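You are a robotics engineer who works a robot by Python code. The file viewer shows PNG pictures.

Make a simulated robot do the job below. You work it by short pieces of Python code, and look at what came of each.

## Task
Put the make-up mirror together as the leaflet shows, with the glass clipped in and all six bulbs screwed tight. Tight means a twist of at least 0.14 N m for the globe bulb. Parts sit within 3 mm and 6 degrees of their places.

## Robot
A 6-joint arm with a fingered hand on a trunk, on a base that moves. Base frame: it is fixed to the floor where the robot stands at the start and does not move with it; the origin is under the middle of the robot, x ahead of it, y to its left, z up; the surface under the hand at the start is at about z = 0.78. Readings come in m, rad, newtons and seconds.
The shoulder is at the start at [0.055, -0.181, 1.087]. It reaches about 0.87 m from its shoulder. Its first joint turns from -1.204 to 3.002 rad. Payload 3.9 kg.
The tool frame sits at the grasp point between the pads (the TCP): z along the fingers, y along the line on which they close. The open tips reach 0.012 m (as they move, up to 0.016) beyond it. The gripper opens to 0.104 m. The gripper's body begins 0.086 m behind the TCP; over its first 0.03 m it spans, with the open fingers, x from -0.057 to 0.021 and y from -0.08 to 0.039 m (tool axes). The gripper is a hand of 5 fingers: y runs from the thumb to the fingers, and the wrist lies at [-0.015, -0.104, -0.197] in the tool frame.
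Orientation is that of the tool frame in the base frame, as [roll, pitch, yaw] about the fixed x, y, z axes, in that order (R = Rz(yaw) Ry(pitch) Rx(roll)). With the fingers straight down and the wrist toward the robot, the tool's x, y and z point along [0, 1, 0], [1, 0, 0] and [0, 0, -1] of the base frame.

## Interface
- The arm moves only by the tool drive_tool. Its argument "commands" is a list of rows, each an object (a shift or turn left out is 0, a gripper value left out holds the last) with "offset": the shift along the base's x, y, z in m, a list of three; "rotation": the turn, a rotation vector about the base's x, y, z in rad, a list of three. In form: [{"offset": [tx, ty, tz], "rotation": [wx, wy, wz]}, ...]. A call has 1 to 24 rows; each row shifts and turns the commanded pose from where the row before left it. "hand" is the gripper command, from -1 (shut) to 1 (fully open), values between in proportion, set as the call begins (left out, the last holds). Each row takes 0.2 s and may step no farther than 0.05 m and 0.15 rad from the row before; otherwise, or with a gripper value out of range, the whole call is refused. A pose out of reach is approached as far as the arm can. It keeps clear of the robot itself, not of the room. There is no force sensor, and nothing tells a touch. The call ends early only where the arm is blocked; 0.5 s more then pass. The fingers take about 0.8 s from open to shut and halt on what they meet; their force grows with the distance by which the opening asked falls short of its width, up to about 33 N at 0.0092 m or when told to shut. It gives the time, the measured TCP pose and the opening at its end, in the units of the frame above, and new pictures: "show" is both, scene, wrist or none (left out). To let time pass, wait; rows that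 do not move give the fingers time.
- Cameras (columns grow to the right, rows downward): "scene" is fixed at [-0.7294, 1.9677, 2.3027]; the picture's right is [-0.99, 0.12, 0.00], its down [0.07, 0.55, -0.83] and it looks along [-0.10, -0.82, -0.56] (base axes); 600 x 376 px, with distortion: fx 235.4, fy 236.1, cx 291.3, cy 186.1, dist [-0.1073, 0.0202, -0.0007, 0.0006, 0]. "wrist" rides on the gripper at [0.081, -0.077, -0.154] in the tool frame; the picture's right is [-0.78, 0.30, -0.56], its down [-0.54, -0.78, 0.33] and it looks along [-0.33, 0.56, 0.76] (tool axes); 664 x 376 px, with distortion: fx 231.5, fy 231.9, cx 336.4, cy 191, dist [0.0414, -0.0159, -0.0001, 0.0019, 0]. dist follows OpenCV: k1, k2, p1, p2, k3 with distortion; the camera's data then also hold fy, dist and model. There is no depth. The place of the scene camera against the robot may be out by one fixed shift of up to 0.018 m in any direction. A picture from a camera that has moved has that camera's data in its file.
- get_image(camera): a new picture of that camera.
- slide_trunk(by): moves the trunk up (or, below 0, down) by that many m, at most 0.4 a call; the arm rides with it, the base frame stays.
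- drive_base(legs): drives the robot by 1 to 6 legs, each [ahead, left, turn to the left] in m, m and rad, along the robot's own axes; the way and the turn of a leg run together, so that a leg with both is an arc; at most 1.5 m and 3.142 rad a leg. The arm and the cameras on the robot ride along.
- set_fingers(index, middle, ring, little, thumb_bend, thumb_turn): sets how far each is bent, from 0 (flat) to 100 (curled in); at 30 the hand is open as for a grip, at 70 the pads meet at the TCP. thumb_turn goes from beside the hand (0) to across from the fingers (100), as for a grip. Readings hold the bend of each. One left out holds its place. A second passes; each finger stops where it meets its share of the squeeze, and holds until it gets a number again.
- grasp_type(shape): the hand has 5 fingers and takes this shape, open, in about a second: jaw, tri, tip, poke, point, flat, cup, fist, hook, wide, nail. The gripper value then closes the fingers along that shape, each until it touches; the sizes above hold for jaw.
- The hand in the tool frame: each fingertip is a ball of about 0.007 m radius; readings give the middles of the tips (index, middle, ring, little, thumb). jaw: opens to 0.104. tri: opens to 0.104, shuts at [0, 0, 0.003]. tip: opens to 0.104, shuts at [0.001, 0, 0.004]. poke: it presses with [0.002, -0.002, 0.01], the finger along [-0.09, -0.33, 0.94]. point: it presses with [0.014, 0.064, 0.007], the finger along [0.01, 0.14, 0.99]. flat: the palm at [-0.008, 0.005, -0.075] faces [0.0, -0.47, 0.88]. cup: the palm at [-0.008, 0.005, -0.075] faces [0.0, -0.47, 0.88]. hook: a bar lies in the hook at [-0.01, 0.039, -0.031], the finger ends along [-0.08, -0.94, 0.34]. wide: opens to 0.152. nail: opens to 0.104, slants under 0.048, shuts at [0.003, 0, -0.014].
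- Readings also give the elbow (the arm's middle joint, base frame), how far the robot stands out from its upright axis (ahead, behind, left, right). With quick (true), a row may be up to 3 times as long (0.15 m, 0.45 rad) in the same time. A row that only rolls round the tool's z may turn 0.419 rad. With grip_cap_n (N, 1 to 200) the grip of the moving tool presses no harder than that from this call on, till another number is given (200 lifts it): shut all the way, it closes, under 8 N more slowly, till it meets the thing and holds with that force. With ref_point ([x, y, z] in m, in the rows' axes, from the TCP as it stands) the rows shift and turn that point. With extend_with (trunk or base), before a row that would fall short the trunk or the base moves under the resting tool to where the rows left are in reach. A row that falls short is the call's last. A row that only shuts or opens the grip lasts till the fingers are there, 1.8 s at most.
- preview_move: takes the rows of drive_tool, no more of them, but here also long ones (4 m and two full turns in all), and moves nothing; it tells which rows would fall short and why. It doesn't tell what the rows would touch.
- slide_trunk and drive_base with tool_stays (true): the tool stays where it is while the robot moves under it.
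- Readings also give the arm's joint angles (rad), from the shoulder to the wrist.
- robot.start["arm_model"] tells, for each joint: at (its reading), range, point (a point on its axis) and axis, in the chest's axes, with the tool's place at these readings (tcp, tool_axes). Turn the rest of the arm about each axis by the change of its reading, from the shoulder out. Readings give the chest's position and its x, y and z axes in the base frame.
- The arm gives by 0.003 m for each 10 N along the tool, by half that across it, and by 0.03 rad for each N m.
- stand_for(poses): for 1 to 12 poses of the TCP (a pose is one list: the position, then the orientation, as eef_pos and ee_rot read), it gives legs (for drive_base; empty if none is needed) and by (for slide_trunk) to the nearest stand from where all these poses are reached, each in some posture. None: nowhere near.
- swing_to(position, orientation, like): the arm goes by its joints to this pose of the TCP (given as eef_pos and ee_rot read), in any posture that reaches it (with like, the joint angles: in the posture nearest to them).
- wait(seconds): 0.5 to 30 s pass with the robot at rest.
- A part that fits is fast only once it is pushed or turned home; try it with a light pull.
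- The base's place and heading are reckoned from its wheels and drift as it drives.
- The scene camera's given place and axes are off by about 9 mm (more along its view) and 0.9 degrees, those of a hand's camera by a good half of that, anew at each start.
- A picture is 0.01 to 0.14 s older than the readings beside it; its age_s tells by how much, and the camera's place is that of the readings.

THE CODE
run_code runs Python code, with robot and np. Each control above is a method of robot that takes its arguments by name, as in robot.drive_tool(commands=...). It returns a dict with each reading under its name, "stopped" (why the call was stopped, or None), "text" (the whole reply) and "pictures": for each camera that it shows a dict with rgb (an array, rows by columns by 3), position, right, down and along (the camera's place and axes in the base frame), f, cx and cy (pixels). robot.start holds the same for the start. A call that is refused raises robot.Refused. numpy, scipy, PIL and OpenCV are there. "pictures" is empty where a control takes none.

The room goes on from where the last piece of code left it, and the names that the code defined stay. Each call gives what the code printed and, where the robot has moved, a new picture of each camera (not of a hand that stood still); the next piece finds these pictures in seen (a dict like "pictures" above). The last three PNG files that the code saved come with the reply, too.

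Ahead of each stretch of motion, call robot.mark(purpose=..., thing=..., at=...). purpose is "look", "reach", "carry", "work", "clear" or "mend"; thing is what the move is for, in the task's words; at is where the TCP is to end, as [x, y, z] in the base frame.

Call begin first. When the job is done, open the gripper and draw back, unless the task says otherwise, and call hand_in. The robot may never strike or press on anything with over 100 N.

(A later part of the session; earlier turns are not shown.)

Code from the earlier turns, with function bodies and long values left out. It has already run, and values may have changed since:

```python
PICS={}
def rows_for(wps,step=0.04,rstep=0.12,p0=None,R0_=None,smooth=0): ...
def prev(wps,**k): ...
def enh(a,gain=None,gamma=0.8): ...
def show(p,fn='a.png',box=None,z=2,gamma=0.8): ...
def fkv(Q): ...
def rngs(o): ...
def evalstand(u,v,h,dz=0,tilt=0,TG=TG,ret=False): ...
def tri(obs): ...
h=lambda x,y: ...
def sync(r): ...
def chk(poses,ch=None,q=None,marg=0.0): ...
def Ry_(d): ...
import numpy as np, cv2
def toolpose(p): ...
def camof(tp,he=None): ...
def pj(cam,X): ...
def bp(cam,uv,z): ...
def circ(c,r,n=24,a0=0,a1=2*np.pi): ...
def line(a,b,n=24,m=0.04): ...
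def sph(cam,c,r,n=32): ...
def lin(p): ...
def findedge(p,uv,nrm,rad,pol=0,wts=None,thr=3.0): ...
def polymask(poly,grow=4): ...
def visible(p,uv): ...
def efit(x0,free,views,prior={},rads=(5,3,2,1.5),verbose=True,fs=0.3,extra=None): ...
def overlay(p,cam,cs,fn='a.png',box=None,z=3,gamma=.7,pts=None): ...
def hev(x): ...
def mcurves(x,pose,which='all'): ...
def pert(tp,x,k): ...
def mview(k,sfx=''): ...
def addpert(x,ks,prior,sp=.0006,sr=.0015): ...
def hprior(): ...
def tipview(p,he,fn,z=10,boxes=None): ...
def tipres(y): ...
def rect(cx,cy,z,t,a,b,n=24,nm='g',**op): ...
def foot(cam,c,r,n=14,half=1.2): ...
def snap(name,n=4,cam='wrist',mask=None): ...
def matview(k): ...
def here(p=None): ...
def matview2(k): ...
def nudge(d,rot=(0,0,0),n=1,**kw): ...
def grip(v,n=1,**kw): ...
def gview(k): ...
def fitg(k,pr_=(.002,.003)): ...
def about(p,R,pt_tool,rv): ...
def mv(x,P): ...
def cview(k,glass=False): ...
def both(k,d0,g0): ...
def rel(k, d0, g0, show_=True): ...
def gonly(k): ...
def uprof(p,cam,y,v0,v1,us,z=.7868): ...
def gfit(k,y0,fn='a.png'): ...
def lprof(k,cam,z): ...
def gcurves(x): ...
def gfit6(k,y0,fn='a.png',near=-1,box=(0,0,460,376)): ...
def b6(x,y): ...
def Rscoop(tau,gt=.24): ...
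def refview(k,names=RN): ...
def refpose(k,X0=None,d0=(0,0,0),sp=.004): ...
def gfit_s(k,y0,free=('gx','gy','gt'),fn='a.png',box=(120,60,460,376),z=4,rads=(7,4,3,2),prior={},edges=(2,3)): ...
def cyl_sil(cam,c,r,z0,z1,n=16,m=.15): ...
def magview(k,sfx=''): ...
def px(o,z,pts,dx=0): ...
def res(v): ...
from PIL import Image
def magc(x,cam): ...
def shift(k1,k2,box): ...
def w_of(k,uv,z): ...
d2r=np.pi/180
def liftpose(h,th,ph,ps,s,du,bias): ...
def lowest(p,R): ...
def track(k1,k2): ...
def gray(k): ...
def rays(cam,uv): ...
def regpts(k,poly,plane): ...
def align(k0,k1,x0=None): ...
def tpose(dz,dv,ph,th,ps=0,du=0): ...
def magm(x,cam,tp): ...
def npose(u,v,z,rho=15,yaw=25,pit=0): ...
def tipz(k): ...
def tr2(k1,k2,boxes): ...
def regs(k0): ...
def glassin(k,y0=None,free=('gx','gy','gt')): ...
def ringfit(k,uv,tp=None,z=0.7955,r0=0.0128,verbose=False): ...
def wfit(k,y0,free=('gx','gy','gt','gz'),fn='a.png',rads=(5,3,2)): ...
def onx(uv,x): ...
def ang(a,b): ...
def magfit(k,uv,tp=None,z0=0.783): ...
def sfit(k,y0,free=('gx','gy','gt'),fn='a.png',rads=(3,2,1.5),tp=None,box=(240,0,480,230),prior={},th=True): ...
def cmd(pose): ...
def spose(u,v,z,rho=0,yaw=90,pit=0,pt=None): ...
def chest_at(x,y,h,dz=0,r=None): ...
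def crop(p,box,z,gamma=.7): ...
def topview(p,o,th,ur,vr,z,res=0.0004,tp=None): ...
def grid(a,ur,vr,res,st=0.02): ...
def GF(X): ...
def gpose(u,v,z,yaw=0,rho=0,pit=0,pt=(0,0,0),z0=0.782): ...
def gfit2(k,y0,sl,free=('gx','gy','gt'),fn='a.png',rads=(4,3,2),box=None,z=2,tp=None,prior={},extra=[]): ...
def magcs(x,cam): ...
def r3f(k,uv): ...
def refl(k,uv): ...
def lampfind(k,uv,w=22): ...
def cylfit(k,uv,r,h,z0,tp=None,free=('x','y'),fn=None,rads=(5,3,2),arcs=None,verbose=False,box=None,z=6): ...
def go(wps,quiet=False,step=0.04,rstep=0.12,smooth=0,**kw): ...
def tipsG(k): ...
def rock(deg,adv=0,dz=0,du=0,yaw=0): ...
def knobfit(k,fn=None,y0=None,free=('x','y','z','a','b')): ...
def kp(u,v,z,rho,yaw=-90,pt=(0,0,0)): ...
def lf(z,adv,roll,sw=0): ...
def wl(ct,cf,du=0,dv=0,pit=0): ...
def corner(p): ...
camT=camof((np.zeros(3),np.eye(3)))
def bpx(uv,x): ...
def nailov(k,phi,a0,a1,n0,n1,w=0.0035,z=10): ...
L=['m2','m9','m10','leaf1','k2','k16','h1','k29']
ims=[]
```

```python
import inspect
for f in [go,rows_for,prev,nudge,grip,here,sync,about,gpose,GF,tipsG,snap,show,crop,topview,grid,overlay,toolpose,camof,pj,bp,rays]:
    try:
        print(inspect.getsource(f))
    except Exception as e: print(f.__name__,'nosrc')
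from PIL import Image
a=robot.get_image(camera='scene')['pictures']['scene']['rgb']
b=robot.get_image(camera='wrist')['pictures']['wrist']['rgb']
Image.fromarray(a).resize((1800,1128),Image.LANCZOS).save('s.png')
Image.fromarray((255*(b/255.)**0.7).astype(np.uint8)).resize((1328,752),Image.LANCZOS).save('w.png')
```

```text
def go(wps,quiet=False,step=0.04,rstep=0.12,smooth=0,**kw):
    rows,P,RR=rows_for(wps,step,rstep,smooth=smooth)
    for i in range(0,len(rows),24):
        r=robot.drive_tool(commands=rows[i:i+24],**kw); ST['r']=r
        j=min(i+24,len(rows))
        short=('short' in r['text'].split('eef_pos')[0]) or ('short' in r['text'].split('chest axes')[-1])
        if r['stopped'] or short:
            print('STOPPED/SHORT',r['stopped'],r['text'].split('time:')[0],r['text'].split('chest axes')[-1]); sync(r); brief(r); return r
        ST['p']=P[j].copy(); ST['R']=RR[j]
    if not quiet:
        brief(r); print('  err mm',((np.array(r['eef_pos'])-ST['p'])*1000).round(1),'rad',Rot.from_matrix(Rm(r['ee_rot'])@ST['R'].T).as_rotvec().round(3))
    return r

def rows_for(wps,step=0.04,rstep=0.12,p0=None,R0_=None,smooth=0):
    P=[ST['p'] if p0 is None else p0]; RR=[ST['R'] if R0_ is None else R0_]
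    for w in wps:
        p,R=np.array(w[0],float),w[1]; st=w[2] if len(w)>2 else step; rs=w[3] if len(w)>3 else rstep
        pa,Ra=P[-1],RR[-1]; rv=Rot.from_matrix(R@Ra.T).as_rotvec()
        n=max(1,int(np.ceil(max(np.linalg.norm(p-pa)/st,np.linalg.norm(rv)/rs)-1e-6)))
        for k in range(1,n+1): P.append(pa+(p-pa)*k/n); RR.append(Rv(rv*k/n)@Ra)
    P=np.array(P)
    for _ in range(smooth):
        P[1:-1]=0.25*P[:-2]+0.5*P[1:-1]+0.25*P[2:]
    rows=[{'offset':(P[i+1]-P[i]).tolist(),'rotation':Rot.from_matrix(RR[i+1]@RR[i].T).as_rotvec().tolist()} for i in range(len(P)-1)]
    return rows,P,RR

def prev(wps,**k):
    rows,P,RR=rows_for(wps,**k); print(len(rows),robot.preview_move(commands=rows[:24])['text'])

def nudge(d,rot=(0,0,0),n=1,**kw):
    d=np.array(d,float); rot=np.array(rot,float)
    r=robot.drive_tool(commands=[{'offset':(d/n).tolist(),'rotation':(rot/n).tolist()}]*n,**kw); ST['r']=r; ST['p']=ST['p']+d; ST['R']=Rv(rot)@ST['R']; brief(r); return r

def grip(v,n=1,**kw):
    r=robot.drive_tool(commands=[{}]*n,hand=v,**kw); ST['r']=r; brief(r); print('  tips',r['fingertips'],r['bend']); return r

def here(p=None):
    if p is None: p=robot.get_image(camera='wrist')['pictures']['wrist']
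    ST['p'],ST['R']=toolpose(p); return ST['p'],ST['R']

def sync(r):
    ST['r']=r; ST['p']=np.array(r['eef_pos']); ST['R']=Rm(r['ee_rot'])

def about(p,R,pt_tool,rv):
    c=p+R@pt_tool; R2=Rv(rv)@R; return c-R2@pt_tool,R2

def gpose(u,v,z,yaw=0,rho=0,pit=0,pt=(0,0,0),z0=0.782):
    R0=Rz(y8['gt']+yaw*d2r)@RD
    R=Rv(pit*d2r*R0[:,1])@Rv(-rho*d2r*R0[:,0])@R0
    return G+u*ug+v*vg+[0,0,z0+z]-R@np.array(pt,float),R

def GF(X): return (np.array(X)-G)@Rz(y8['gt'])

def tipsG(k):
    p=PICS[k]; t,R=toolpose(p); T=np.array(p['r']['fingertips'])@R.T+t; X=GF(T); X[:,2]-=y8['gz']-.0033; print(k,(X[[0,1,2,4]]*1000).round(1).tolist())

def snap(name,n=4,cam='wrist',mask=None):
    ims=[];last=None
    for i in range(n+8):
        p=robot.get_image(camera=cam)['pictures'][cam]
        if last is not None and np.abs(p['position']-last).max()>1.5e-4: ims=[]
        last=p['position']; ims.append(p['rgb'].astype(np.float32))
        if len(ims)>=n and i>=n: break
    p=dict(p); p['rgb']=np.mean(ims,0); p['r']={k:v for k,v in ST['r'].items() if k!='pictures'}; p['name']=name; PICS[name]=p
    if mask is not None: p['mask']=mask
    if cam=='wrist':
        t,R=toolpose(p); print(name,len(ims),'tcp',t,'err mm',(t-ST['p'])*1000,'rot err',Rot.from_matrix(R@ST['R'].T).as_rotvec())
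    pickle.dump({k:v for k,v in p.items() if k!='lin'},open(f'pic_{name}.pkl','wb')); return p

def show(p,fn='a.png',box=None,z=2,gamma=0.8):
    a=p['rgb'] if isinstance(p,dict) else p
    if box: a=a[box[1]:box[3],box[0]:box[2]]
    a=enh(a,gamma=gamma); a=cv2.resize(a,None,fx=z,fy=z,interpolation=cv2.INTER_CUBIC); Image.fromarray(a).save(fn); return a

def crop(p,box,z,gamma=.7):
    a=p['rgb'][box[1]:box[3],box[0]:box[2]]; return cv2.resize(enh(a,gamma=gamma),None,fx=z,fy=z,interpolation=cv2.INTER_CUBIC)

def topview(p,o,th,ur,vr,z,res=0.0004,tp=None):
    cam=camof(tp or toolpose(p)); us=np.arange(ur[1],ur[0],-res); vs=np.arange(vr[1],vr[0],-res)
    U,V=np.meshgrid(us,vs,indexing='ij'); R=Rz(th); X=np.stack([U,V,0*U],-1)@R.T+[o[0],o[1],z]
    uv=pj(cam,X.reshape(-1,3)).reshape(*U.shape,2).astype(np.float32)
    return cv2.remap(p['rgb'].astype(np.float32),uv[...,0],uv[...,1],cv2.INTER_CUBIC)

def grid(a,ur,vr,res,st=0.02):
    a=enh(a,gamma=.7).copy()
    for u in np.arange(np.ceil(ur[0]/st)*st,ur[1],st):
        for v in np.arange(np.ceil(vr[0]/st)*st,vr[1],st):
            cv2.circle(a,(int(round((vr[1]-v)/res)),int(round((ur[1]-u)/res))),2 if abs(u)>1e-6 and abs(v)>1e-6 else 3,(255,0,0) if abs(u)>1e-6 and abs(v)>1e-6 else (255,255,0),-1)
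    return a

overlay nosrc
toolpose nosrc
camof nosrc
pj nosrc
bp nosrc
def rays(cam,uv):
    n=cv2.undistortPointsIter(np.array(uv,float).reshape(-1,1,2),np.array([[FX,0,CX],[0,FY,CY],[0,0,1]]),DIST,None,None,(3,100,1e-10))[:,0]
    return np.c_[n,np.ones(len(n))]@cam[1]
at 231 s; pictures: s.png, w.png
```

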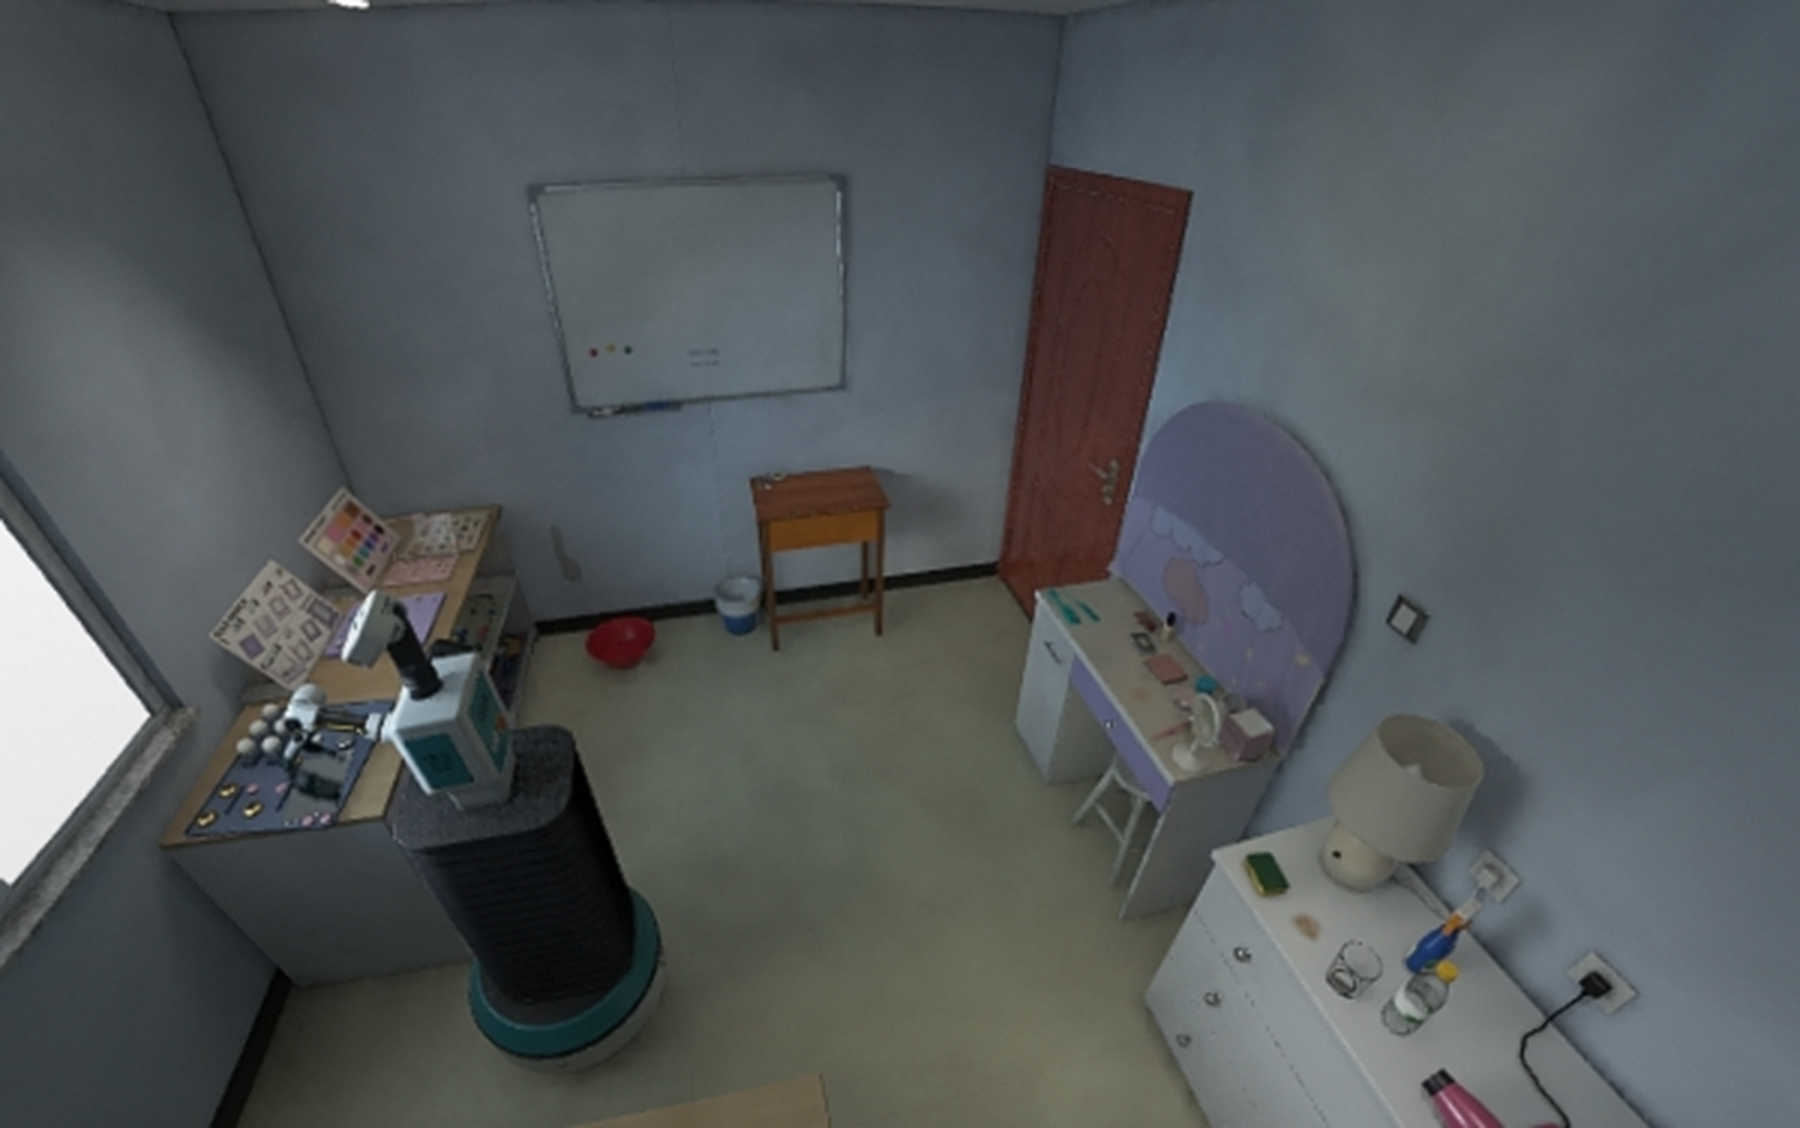

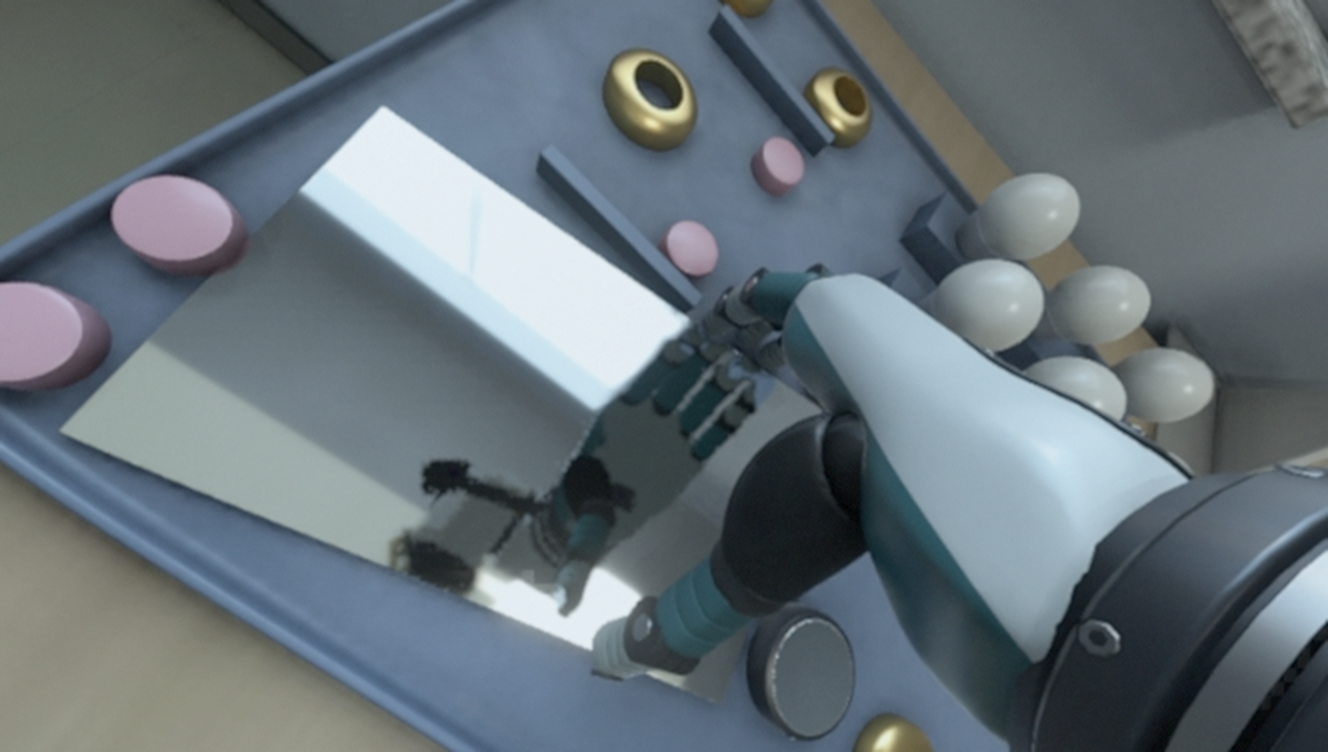

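```python
for k,p in list(PICS.items()):
    r=p.get('r',{})
    if r.get('time') and r['time']<112:
        ft=r.get('fingertips')
        print(k,r.get('time'),r.get('shape'),r.get('finger_gap'),[int(b) for b in r.get('bend',[])],ft[0] if ft else None,ft[4] if ft else None)
def tipcrops(keys,idx,w=24,z=9,fn='a.png',g=.7):
    rowsI=[]
    for i in idx:
        ims=[]
        for k in keys:
            p=PICS[k]; T=np.array(p['r']['fingertips'])
            uv=pj(camT,T[i:i+1])[0]; x,y=int(round(uv[0])),int(round(uv[1]))
            a=np.pad(p['rgb'],((60,60),(60,60),(0,0)))[y+60-w:y+60+w,x+60-w:x+60+w]
            a=cv2.resize(enh(a,gamma=g),None,fx=z,fy=z,interpolation=cv2.INTER_CUBIC).copy()
            cv2.circle(a,(int((uv[0]-x+w+.5)*z),int((uv[1]-y+w+.5)*z)),3,(255,0,0),-1)
            cv2.putText(a,k,(5,18),0,.6,(255,255,0),2); ims.append(a)
        rowsI.append(np.hstack(ims))
    Image.fromarray(np.vstack(rowsI)).save(fn)
tipcrops(['n8','n9','n10','n12'],[0,4])
```

```text
leaf1 3.8 jaw 0.1037 [30, 30, 30, 30, 30, 97] [0.0064, 0.0577, 0.0035] [-0.0002, -0.0586, 0.002]
sc1 3.8 jaw 0.1037 [30, 30, 30, 30, 30, 97] [0.0064, 0.0577, 0.0035] [-0.0002, -0.0586, 0.002]
m1 5.4 jaw 0.1037 [30, 30, 30, 30, 30, 97] [0.0064, 0.0577, 0.0035] [-0.0002, -0.0586, 0.002]
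mat1 11.5 jaw 0.1037 [30, 30, 30, 30, 30, 97] [0.0064, 0.0577, 0.0035] [-0.0002, -0.0586, 0.002]
g1 14.5 wide 0.1515 [14, 16, 13, 0, 0, 100] [0.0062, 0.0827, -0.0135] [0.0003, -0.0831, -0.0149]
g2 16.1 wide 0.1457 [17, 18, 15, 5, 0, 100] [0.0057, 0.0789, -0.0111] [-0.0002, -0.0801, -0.012]
g3 17.4 wide 0.1461 [17, 18, 15, 4, 0, 100] [0.0057, 0.0789, -0.0111] [-0.0002, -0.0801, -0.012]
g4 19.3 wide 0.132 [24, 23, 23, 22, 0, 100] [0.0066, 0.0694, -0.0049] [-0.0001, -0.0731, -0.0067]
g5 20.9 wide 0.1518 [14, 16, 13, 1, 0, 100] [0.0057, 0.0838, -0.0135] [-0.0012, -0.0821, -0.0145]
g6 23.4 wide 0.1519 [14, 16, 13, 1, 0, 100] [0.0057, 0.0838, -0.0135] [-0.0005, -0.0834, -0.0159]
sc2 23.4 wide 0.1519 [14, 16, 13, 1, 0, 100] [0.0057, 0.0838, -0.0135] [-0.0005, -0.0834, -0.0159]
g7 24.8 wide 0.1468 [19, 18, 16, 9, 0, 100] [0.0058, 0.0768, -0.0089] [-0.0006, -0.0819, -0.0136]
g8 25.3 wide 0.1431 [22, 20, 16, 9, 0, 100] [0.0056, 0.0731, -0.0062] [0.0002, -0.0791, -0.0106]
g9 27.7 wide 0.1516 [14, 16, 13, 0, 0, 100] [0.0063, 0.0834, -0.0151] [-0.0001, -0.0834, -0.0151]
g10 30.8 wide 0.1516 [14, 16, 13, 0, 0, 100] [0.0064, 0.0826, -0.014] [-0.0001, -0.0834, -0.0151]
g11 32.5 wide 0.1515 [14, 16, 13, 0, 0, 100] [0.0055, 0.0834, -0.0135] [-0.0001, -0.0834, -0.0151]
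g12 34.9 wide 0.1441 [18, 18, 16, 3, 0, 100] [0.0062, 0.0788, -0.01] [0.0002, -0.0803, -0.0107]
g13 36.3 wide 0.1442 [17, 19, 16, 3, 0, 100] [0.0062, 0.0788, -0.01] [-0.0001, -0.0801, -0.0119]
g14 37.5 wide 0.1442 [17, 18, 16, 3, 0, 100] [0.0062, 0.0788, -0.01] [-0.0002, -0.0795, -0.0112]
g15 38.8 wide 0.1447 [17, 18, 16, 3, 0, 100] [0.0062, 0.0788, -0.01] [0.0001, -0.0807, -0.0123]
g16 40.3 wide 0.1353 [22, 20, 22, 19, 0, 100] [0.006, 0.0719, -0.0063] [0.0002, -0.0765, -0.0068]
g17 41.6 wide 0.1313 [25, 23, 22, 23, 0, 100] [0.0062, 0.0691, -0.0032] [-0.0003, -0.0745, -0.0068]
g18 43.2 wide 0.1423 [18, 19, 17, 4, 0, 100] [0.0062, 0.0783, -0.0103] [0.0, -0.0794, -0.0102]
g19 44.5 wide 0.1277 [22, 22, 24, 29, 0, 100] [0.0056, 0.072, -0.0044] [0.0011, -0.0739, -0.0069]
g20 45.0 wide 0.1284 [22, 22, 24, 29, 0, 100] [0.0056, 0.072, -0.0044] [0.0011, -0.0739, -0.0069]
g21 47.5 wide 0.1434 [18, 18, 16, 8, 0, 100] [0.0062, 0.077, -0.0101] [0.0, -0.0803, -0.0106]
g22 48.8 wide 0.1304 [22, 20, 21, 23, 0, 100] [0.0057, 0.0725, -0.0064] [0.001, -0.0739, -0.0072]
g23 50.1 wide 0.1297 [22, 21, 21, 24, 0, 100] [0.0058, 0.0719, -0.0062] [0.0008, -0.0739, -0.0056]
g24 51.2 wide 0.1253 [25, 23, 22, 28, 0, 100] [0.0058, 0.0679, -0.003] [0.0008, -0.07, -0.0045]
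n1 56.4 nail 0.0399 [65, 93, 95, 96, 44, 100] [0.0007, 0.0267, -0.0132] [0.0005, -0.0269, -0.0155]
s1 60.5 tri 0.0351 [56, 57, 95, 96, 57, 100] [0.0091, 0.0251, 0.0039] [0.0008, -0.0255, 0.0034]
s2 62.0 tri 0.0351 [56, 57, 95, 96, 57, 100] [0.0091, 0.0251, 0.0039] [0.0008, -0.0255, 0.0034]
s3 64.5 tri 0.0351 [56, 57, 95, 96, 57, 100] [0.0091, 0.0251, 0.0039] [0.0008, -0.0255, 0.0034]
s4 65.4 tri 0.0351 [56, 57, 95, 96, 57, 100] [0.0091, 0.0251, 0.0039] [0.0008, -0.0255, 0.0034]
s5 67.3 tri 0.0351 [57, 57, 95, 96, 57, 100] [0.0091, 0.0251, 0.0039] [0.0008, -0.0255, 0.0034]
s6 68.6 tri 0.0337 [59, 58, 95, 96, 57, 100] [0.0096, 0.0219, 0.0036] [0.0008, -0.0255, 0.0034]
s7 69.9 tri 0.0354 [56, 55, 95, 96, 57, 100] [0.0086, 0.0253, 0.0047] [0.0008, -0.0255, 0.0034]
s8 71.1 tri 0.035 [56, 56, 95, 96, 57, 100] [0.0086, 0.0253, 0.0047] [0.0008, -0.0255, 0.0034]
s9 72.4 tri 0.0351 [57, 57, 95, 96, 57, 100] [0.0086, 0.0239, 0.0035] [0.0008, -0.0255, 0.0034]
sc3 72.4 tri 0.0351 [57, 57, 95, 96, 57, 100] [0.0086, 0.0239, 0.0035] [0.0008, -0.0255, 0.0034]
s10 73.9 tri 0.0336 [56, 57, 95, 96, 57, 100] [0.0076, 0.0252, 0.004] [0.0008, -0.0255, 0.0034]
a1 80.3 tri 0.054 [49, 48, 95, 96, 50, 100] [0.0074, 0.0351, 0.004] [-0.0008, -0.036, 0.0021]
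a2 82.0 tri 0.054 [49, 48, 95, 96, 50, 100] [0.0074, 0.0351, 0.004] [-0.0008, -0.036, 0.0021]
a3 84.1 tri 0.0357 [54, 55, 100, 100, 55, 100] [0.0085, 0.0271, 0.0042] [0.0006, -0.029, 0.0029]
a4 85.5 tri 0.0355 [54, 55, 100, 100, 55, 100] [0.0073, 0.028, 0.0043] [-0.0001, -0.028, 0.0032]
a5 86.4 tri 0.0351 [54, 55, 100, 100, 58, 100] [0.0073, 0.028, 0.0043] [-0.0017, -0.0287, 0.0038]
a6 88.7 tri 0.0321 [56, 57, 100, 100, 58, 100] [0.0097, 0.026, 0.0046] [-0.0008, -0.0264, 0.0024]
a7 90.5 tri 0.0319 [56, 57, 100, 100, 55, 100] [0.0097, 0.026, 0.0046] [0.001, -0.0273, 0.0025]
a8 91.2 tri 0.0312 [56, 57, 100, 100, 58, 100] [0.0088, 0.0247, 0.0037] [-0.0017, -0.0266, 0.0032]
a9 91.9 tri 0.0311 [56, 57, 100, 100, 58, 100] [0.0091, 0.0253, 0.0043] [-0.0017, -0.0266, 0.0032]
a10 92.9 tri 0.0285 [56, 60, 100, 100, 58, 100] [0.0102, 0.0249, 0.0044] [0.0, -0.0231, 0.0017]
a11 94.0 tri 0.026 [57, 59, 100, 100, 58, 100] [0.011, 0.0239, 0.0035] [-0.0033, -0.0232, 0.0016]
a12 97.2 tri 0.0671 [45, 46, 95, 96, 43, 99] [0.0088, 0.0392, 0.0043] [0.0005, -0.0438, 0.0026]
n2 102.0 nail 0.0387 [65, 93, 95, 96, 44, 100] [0.0014, 0.0269, -0.0139] [0.0008, -0.0274, -0.015]
n3 103.9 fingers 0.0405 [63, 72, 75, 77, 43, 100] [0.0019, 0.0277, -0.013] [0.0011, -0.0281, -0.0148]
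n4 105.2 fingers 0.0392 [65, 23, 30, 47, 43, 100] [0.0013, 0.027, -0.0135] [0.0011, -0.0281, -0.0148]
n5 106.5 fingers 0.0392 [65, 6, 6, 6, 44, 100] [0.0013, 0.027, -0.0135] [0.0011, -0.0281, -0.0148]
n6 108.6 nail 0.0382 [65, 93, 95, 96, 44, 100] [0.0013, 0.027, -0.0135] [0.0024, -0.0281, -0.015]
n70 109.2 nail 0.0382 [65, 93, 95, 96, 44, 100] [0.0013, 0.027, -0.0135] [0.0024, -0.0281, -0.015]
n71 109.9 nail 0.0382 [65, 93, 95, 96, 44, 100] [0.0013, 0.027, -0.0135] [0.0024, -0.0281, -0.015]
n72 110.4 nail 0.0382 [65, 93, 95, 96, 44, 100] [0.0013, 0.027, -0.0135] [0.0024, -0.0281, -0.015]
n8 111.0 nail 0.0418 [62, 93, 95, 96, 44, 100] [0.0014, 0.0297, -0.013] [0.0024, -0.0281, -0.015]
n9 111.7 nail 0.0406 [65, 93, 95, 96, 43, 100] [0.002, 0.0271, -0.0137] [0.0024, -0.0281, -0.015]
at 231 s; pictures: a.png
```

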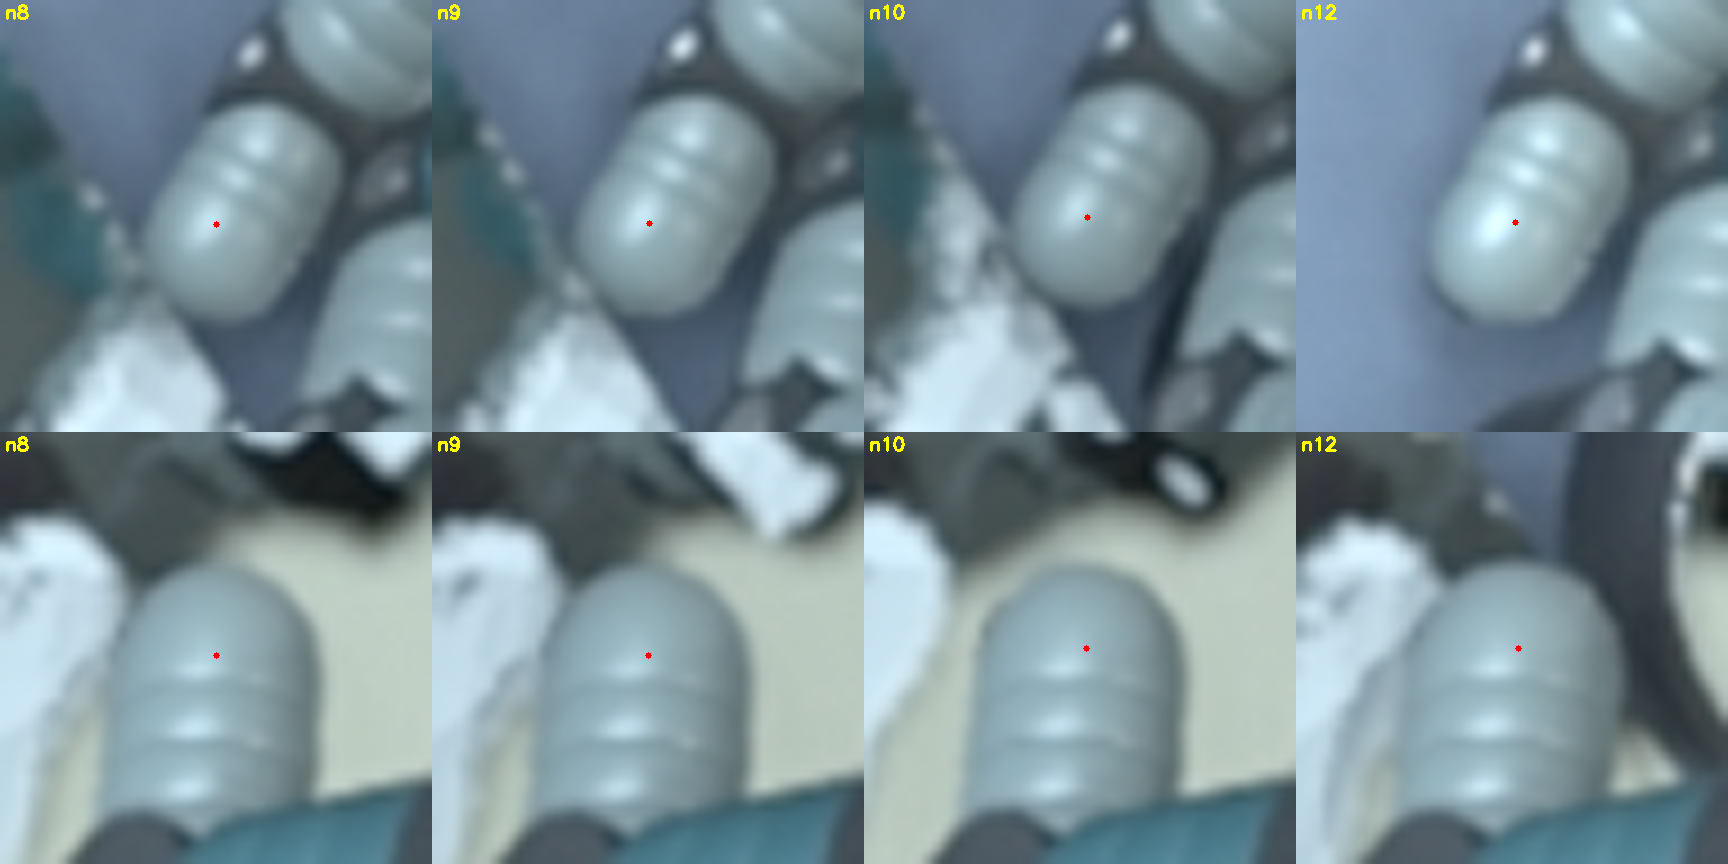

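```python
ks=['n6','n72','n8','n10','n11','n12']
ims=[]
for k in ks:
    a=crop(PICS[k],(120,40,520,376),1.5).copy(); cv2.putText(a,k,(5,18),0,.6,(255,255,0),2); ims.append(a)
    t,R=toolpose(PICS[k]); T=np.array(PICS[k]['r']['fingertips'])@R.T+t
    print(k,T[0].round(4),T[4].round(4),'toolz',R[:,2].round(2),'tooly',R[:,1].round(2))
Image.fromarray(np.vstack([np.hstack(ims[:3]),np.hstack(ims[3:])])).save('a.png')
```

```text
n6 [0.5794 0.4646 0.7969] [0.5496 0.5083 0.8128] toolz [-0.15  0.21 -0.97] tooly [ 0.56 -0.79 -0.26]
n72 [0.5797 0.4675 0.7902] [0.5499 0.5111 0.8059] toolz [-0.15  0.21 -0.97] tooly [ 0.56 -0.79 -0.26]
n8 [0.5792 0.4733 0.7903] [0.5481 0.5191 0.807 ] toolz [-0.15  0.21 -0.97] tooly [ 0.56 -0.79 -0.25]
n10 [0.5753 0.4852 0.7961] [0.5463 0.5259 0.8101] toolz [-0.15  0.21 -0.97] tooly [ 0.56 -0.79 -0.26]
n11 [0.5791 0.4763 0.7905] [0.5488 0.5192 0.804 ] toolz [-0.14  0.21 -0.97] tooly [ 0.56 -0.79 -0.25]
n12 [0.5824 0.4555 0.7904] [0.553  0.4961 0.8024] toolz [-0.14  0.21 -0.97] tooly [ 0.56 -0.79 -0.25]
at 231 s; pictures: a.png
```

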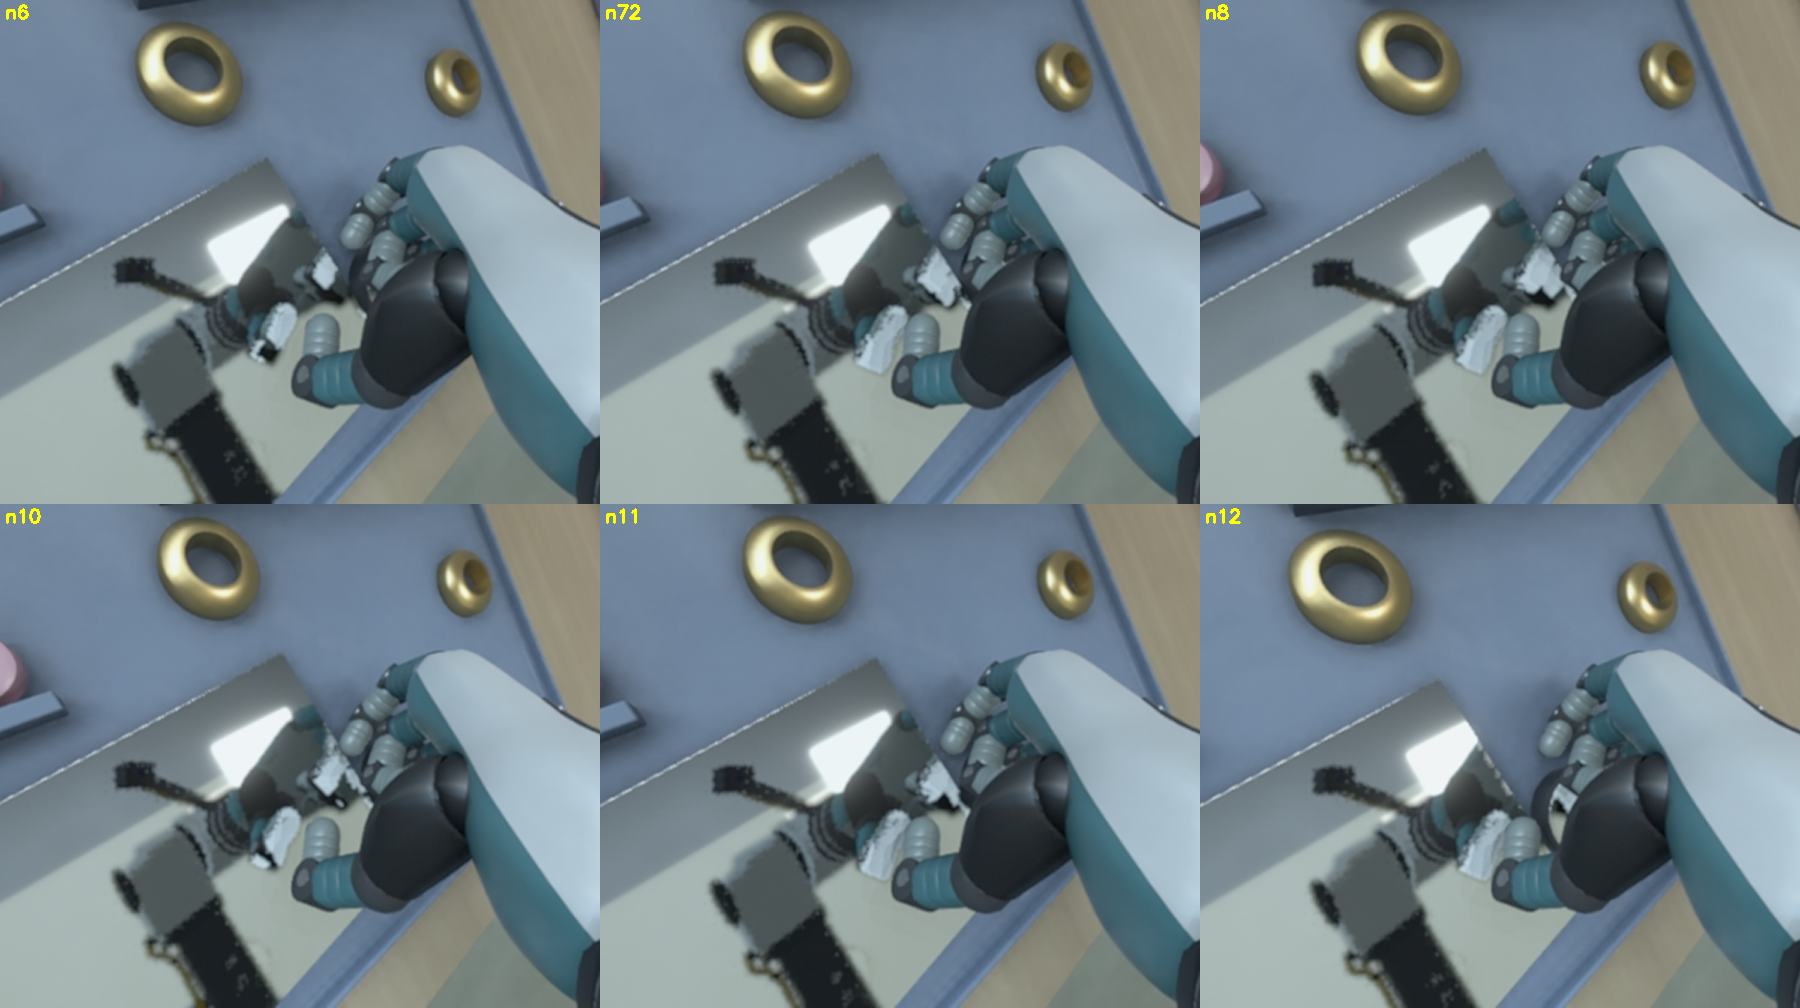

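```python
tipcrops(['g1','m11','mat1','k1'],[4,0],w=24,z=9)
tipcrops(['s1','k18','f1','h7'],[4,0],w=24,z=9,fn='b.png')
```

```text
at 231 s; pictures: a.png, b.png
```

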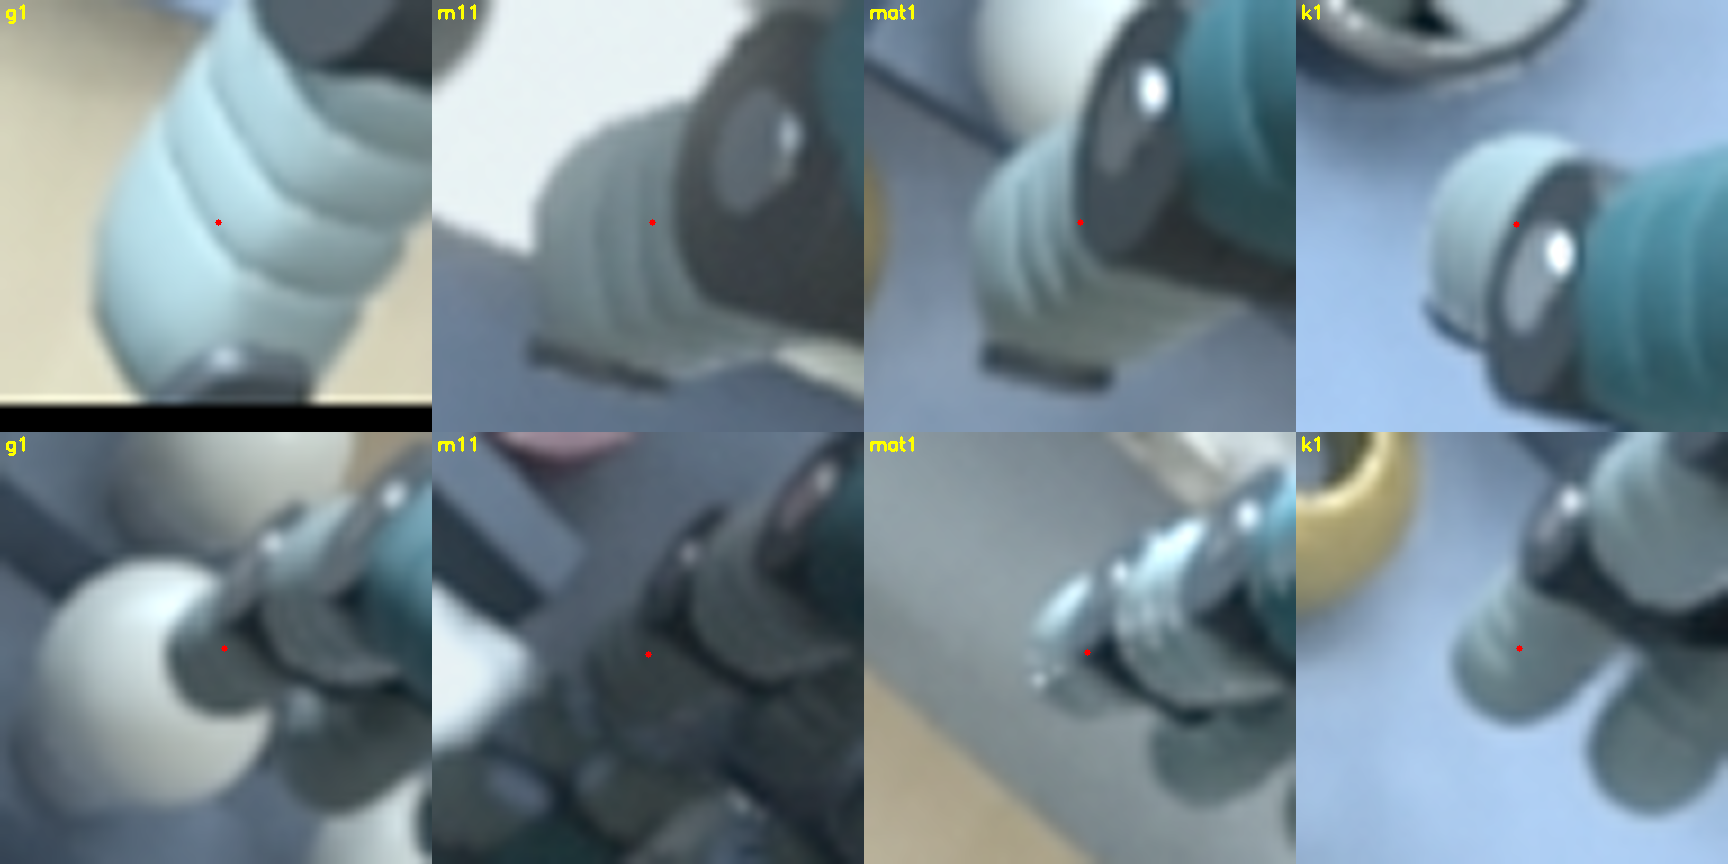

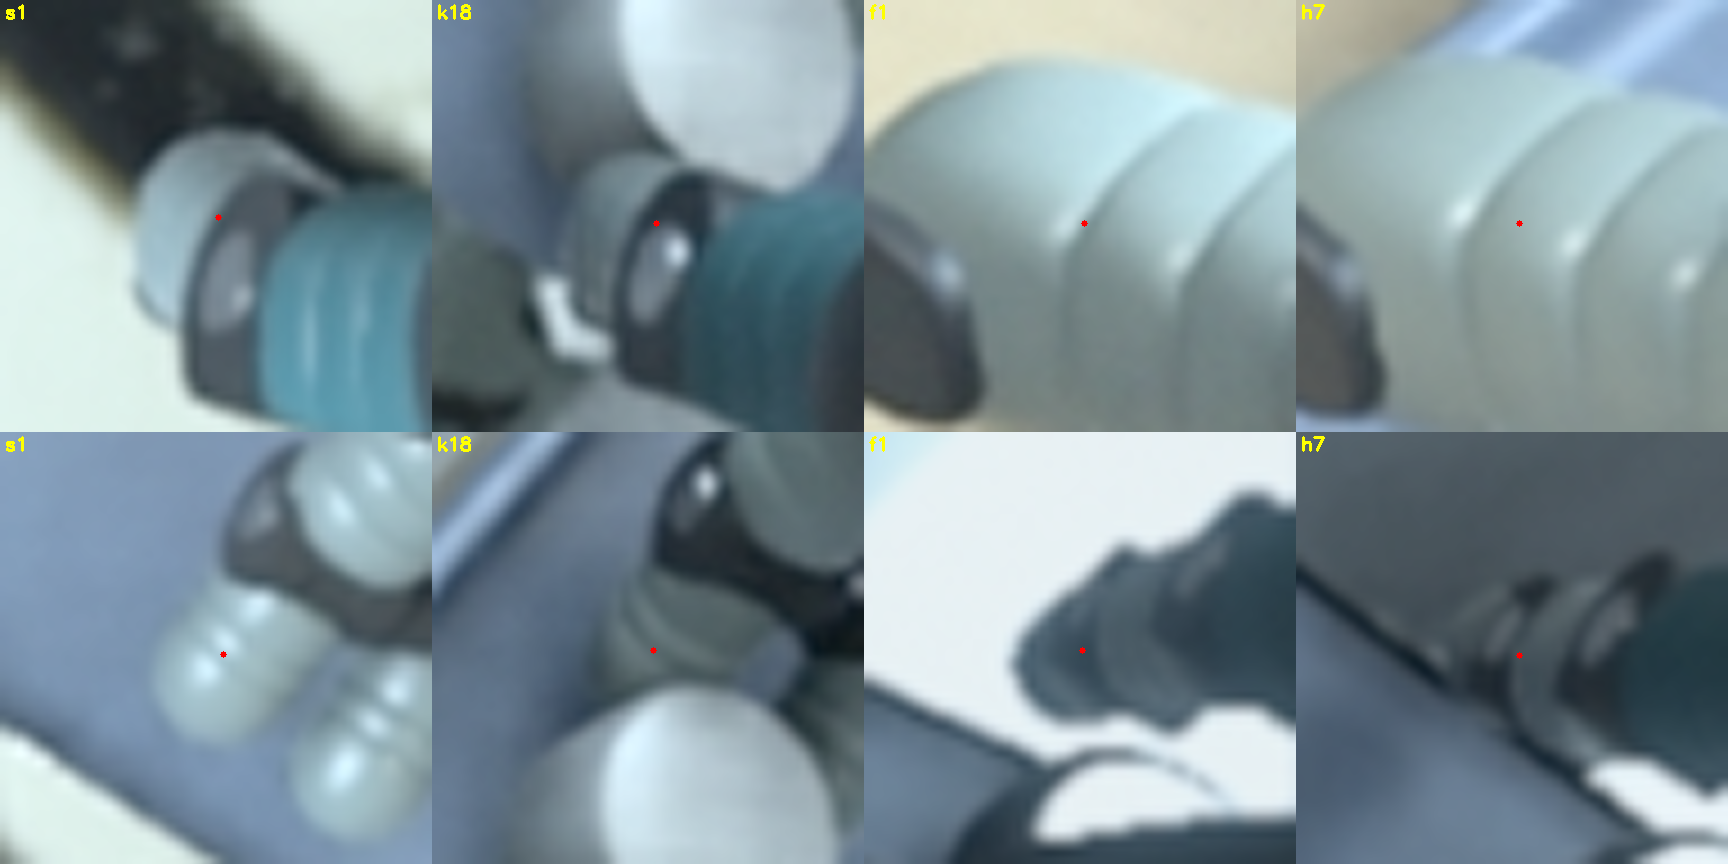

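```python
tipcrops(['f1','h7','g4'],[4],w=56,z=5)
tipcrops(['n1','n2','n12'],[4,0],w=40,z=7,fn='b.png')
```

```text
at 231 s; pictures: a.png, b.png
```

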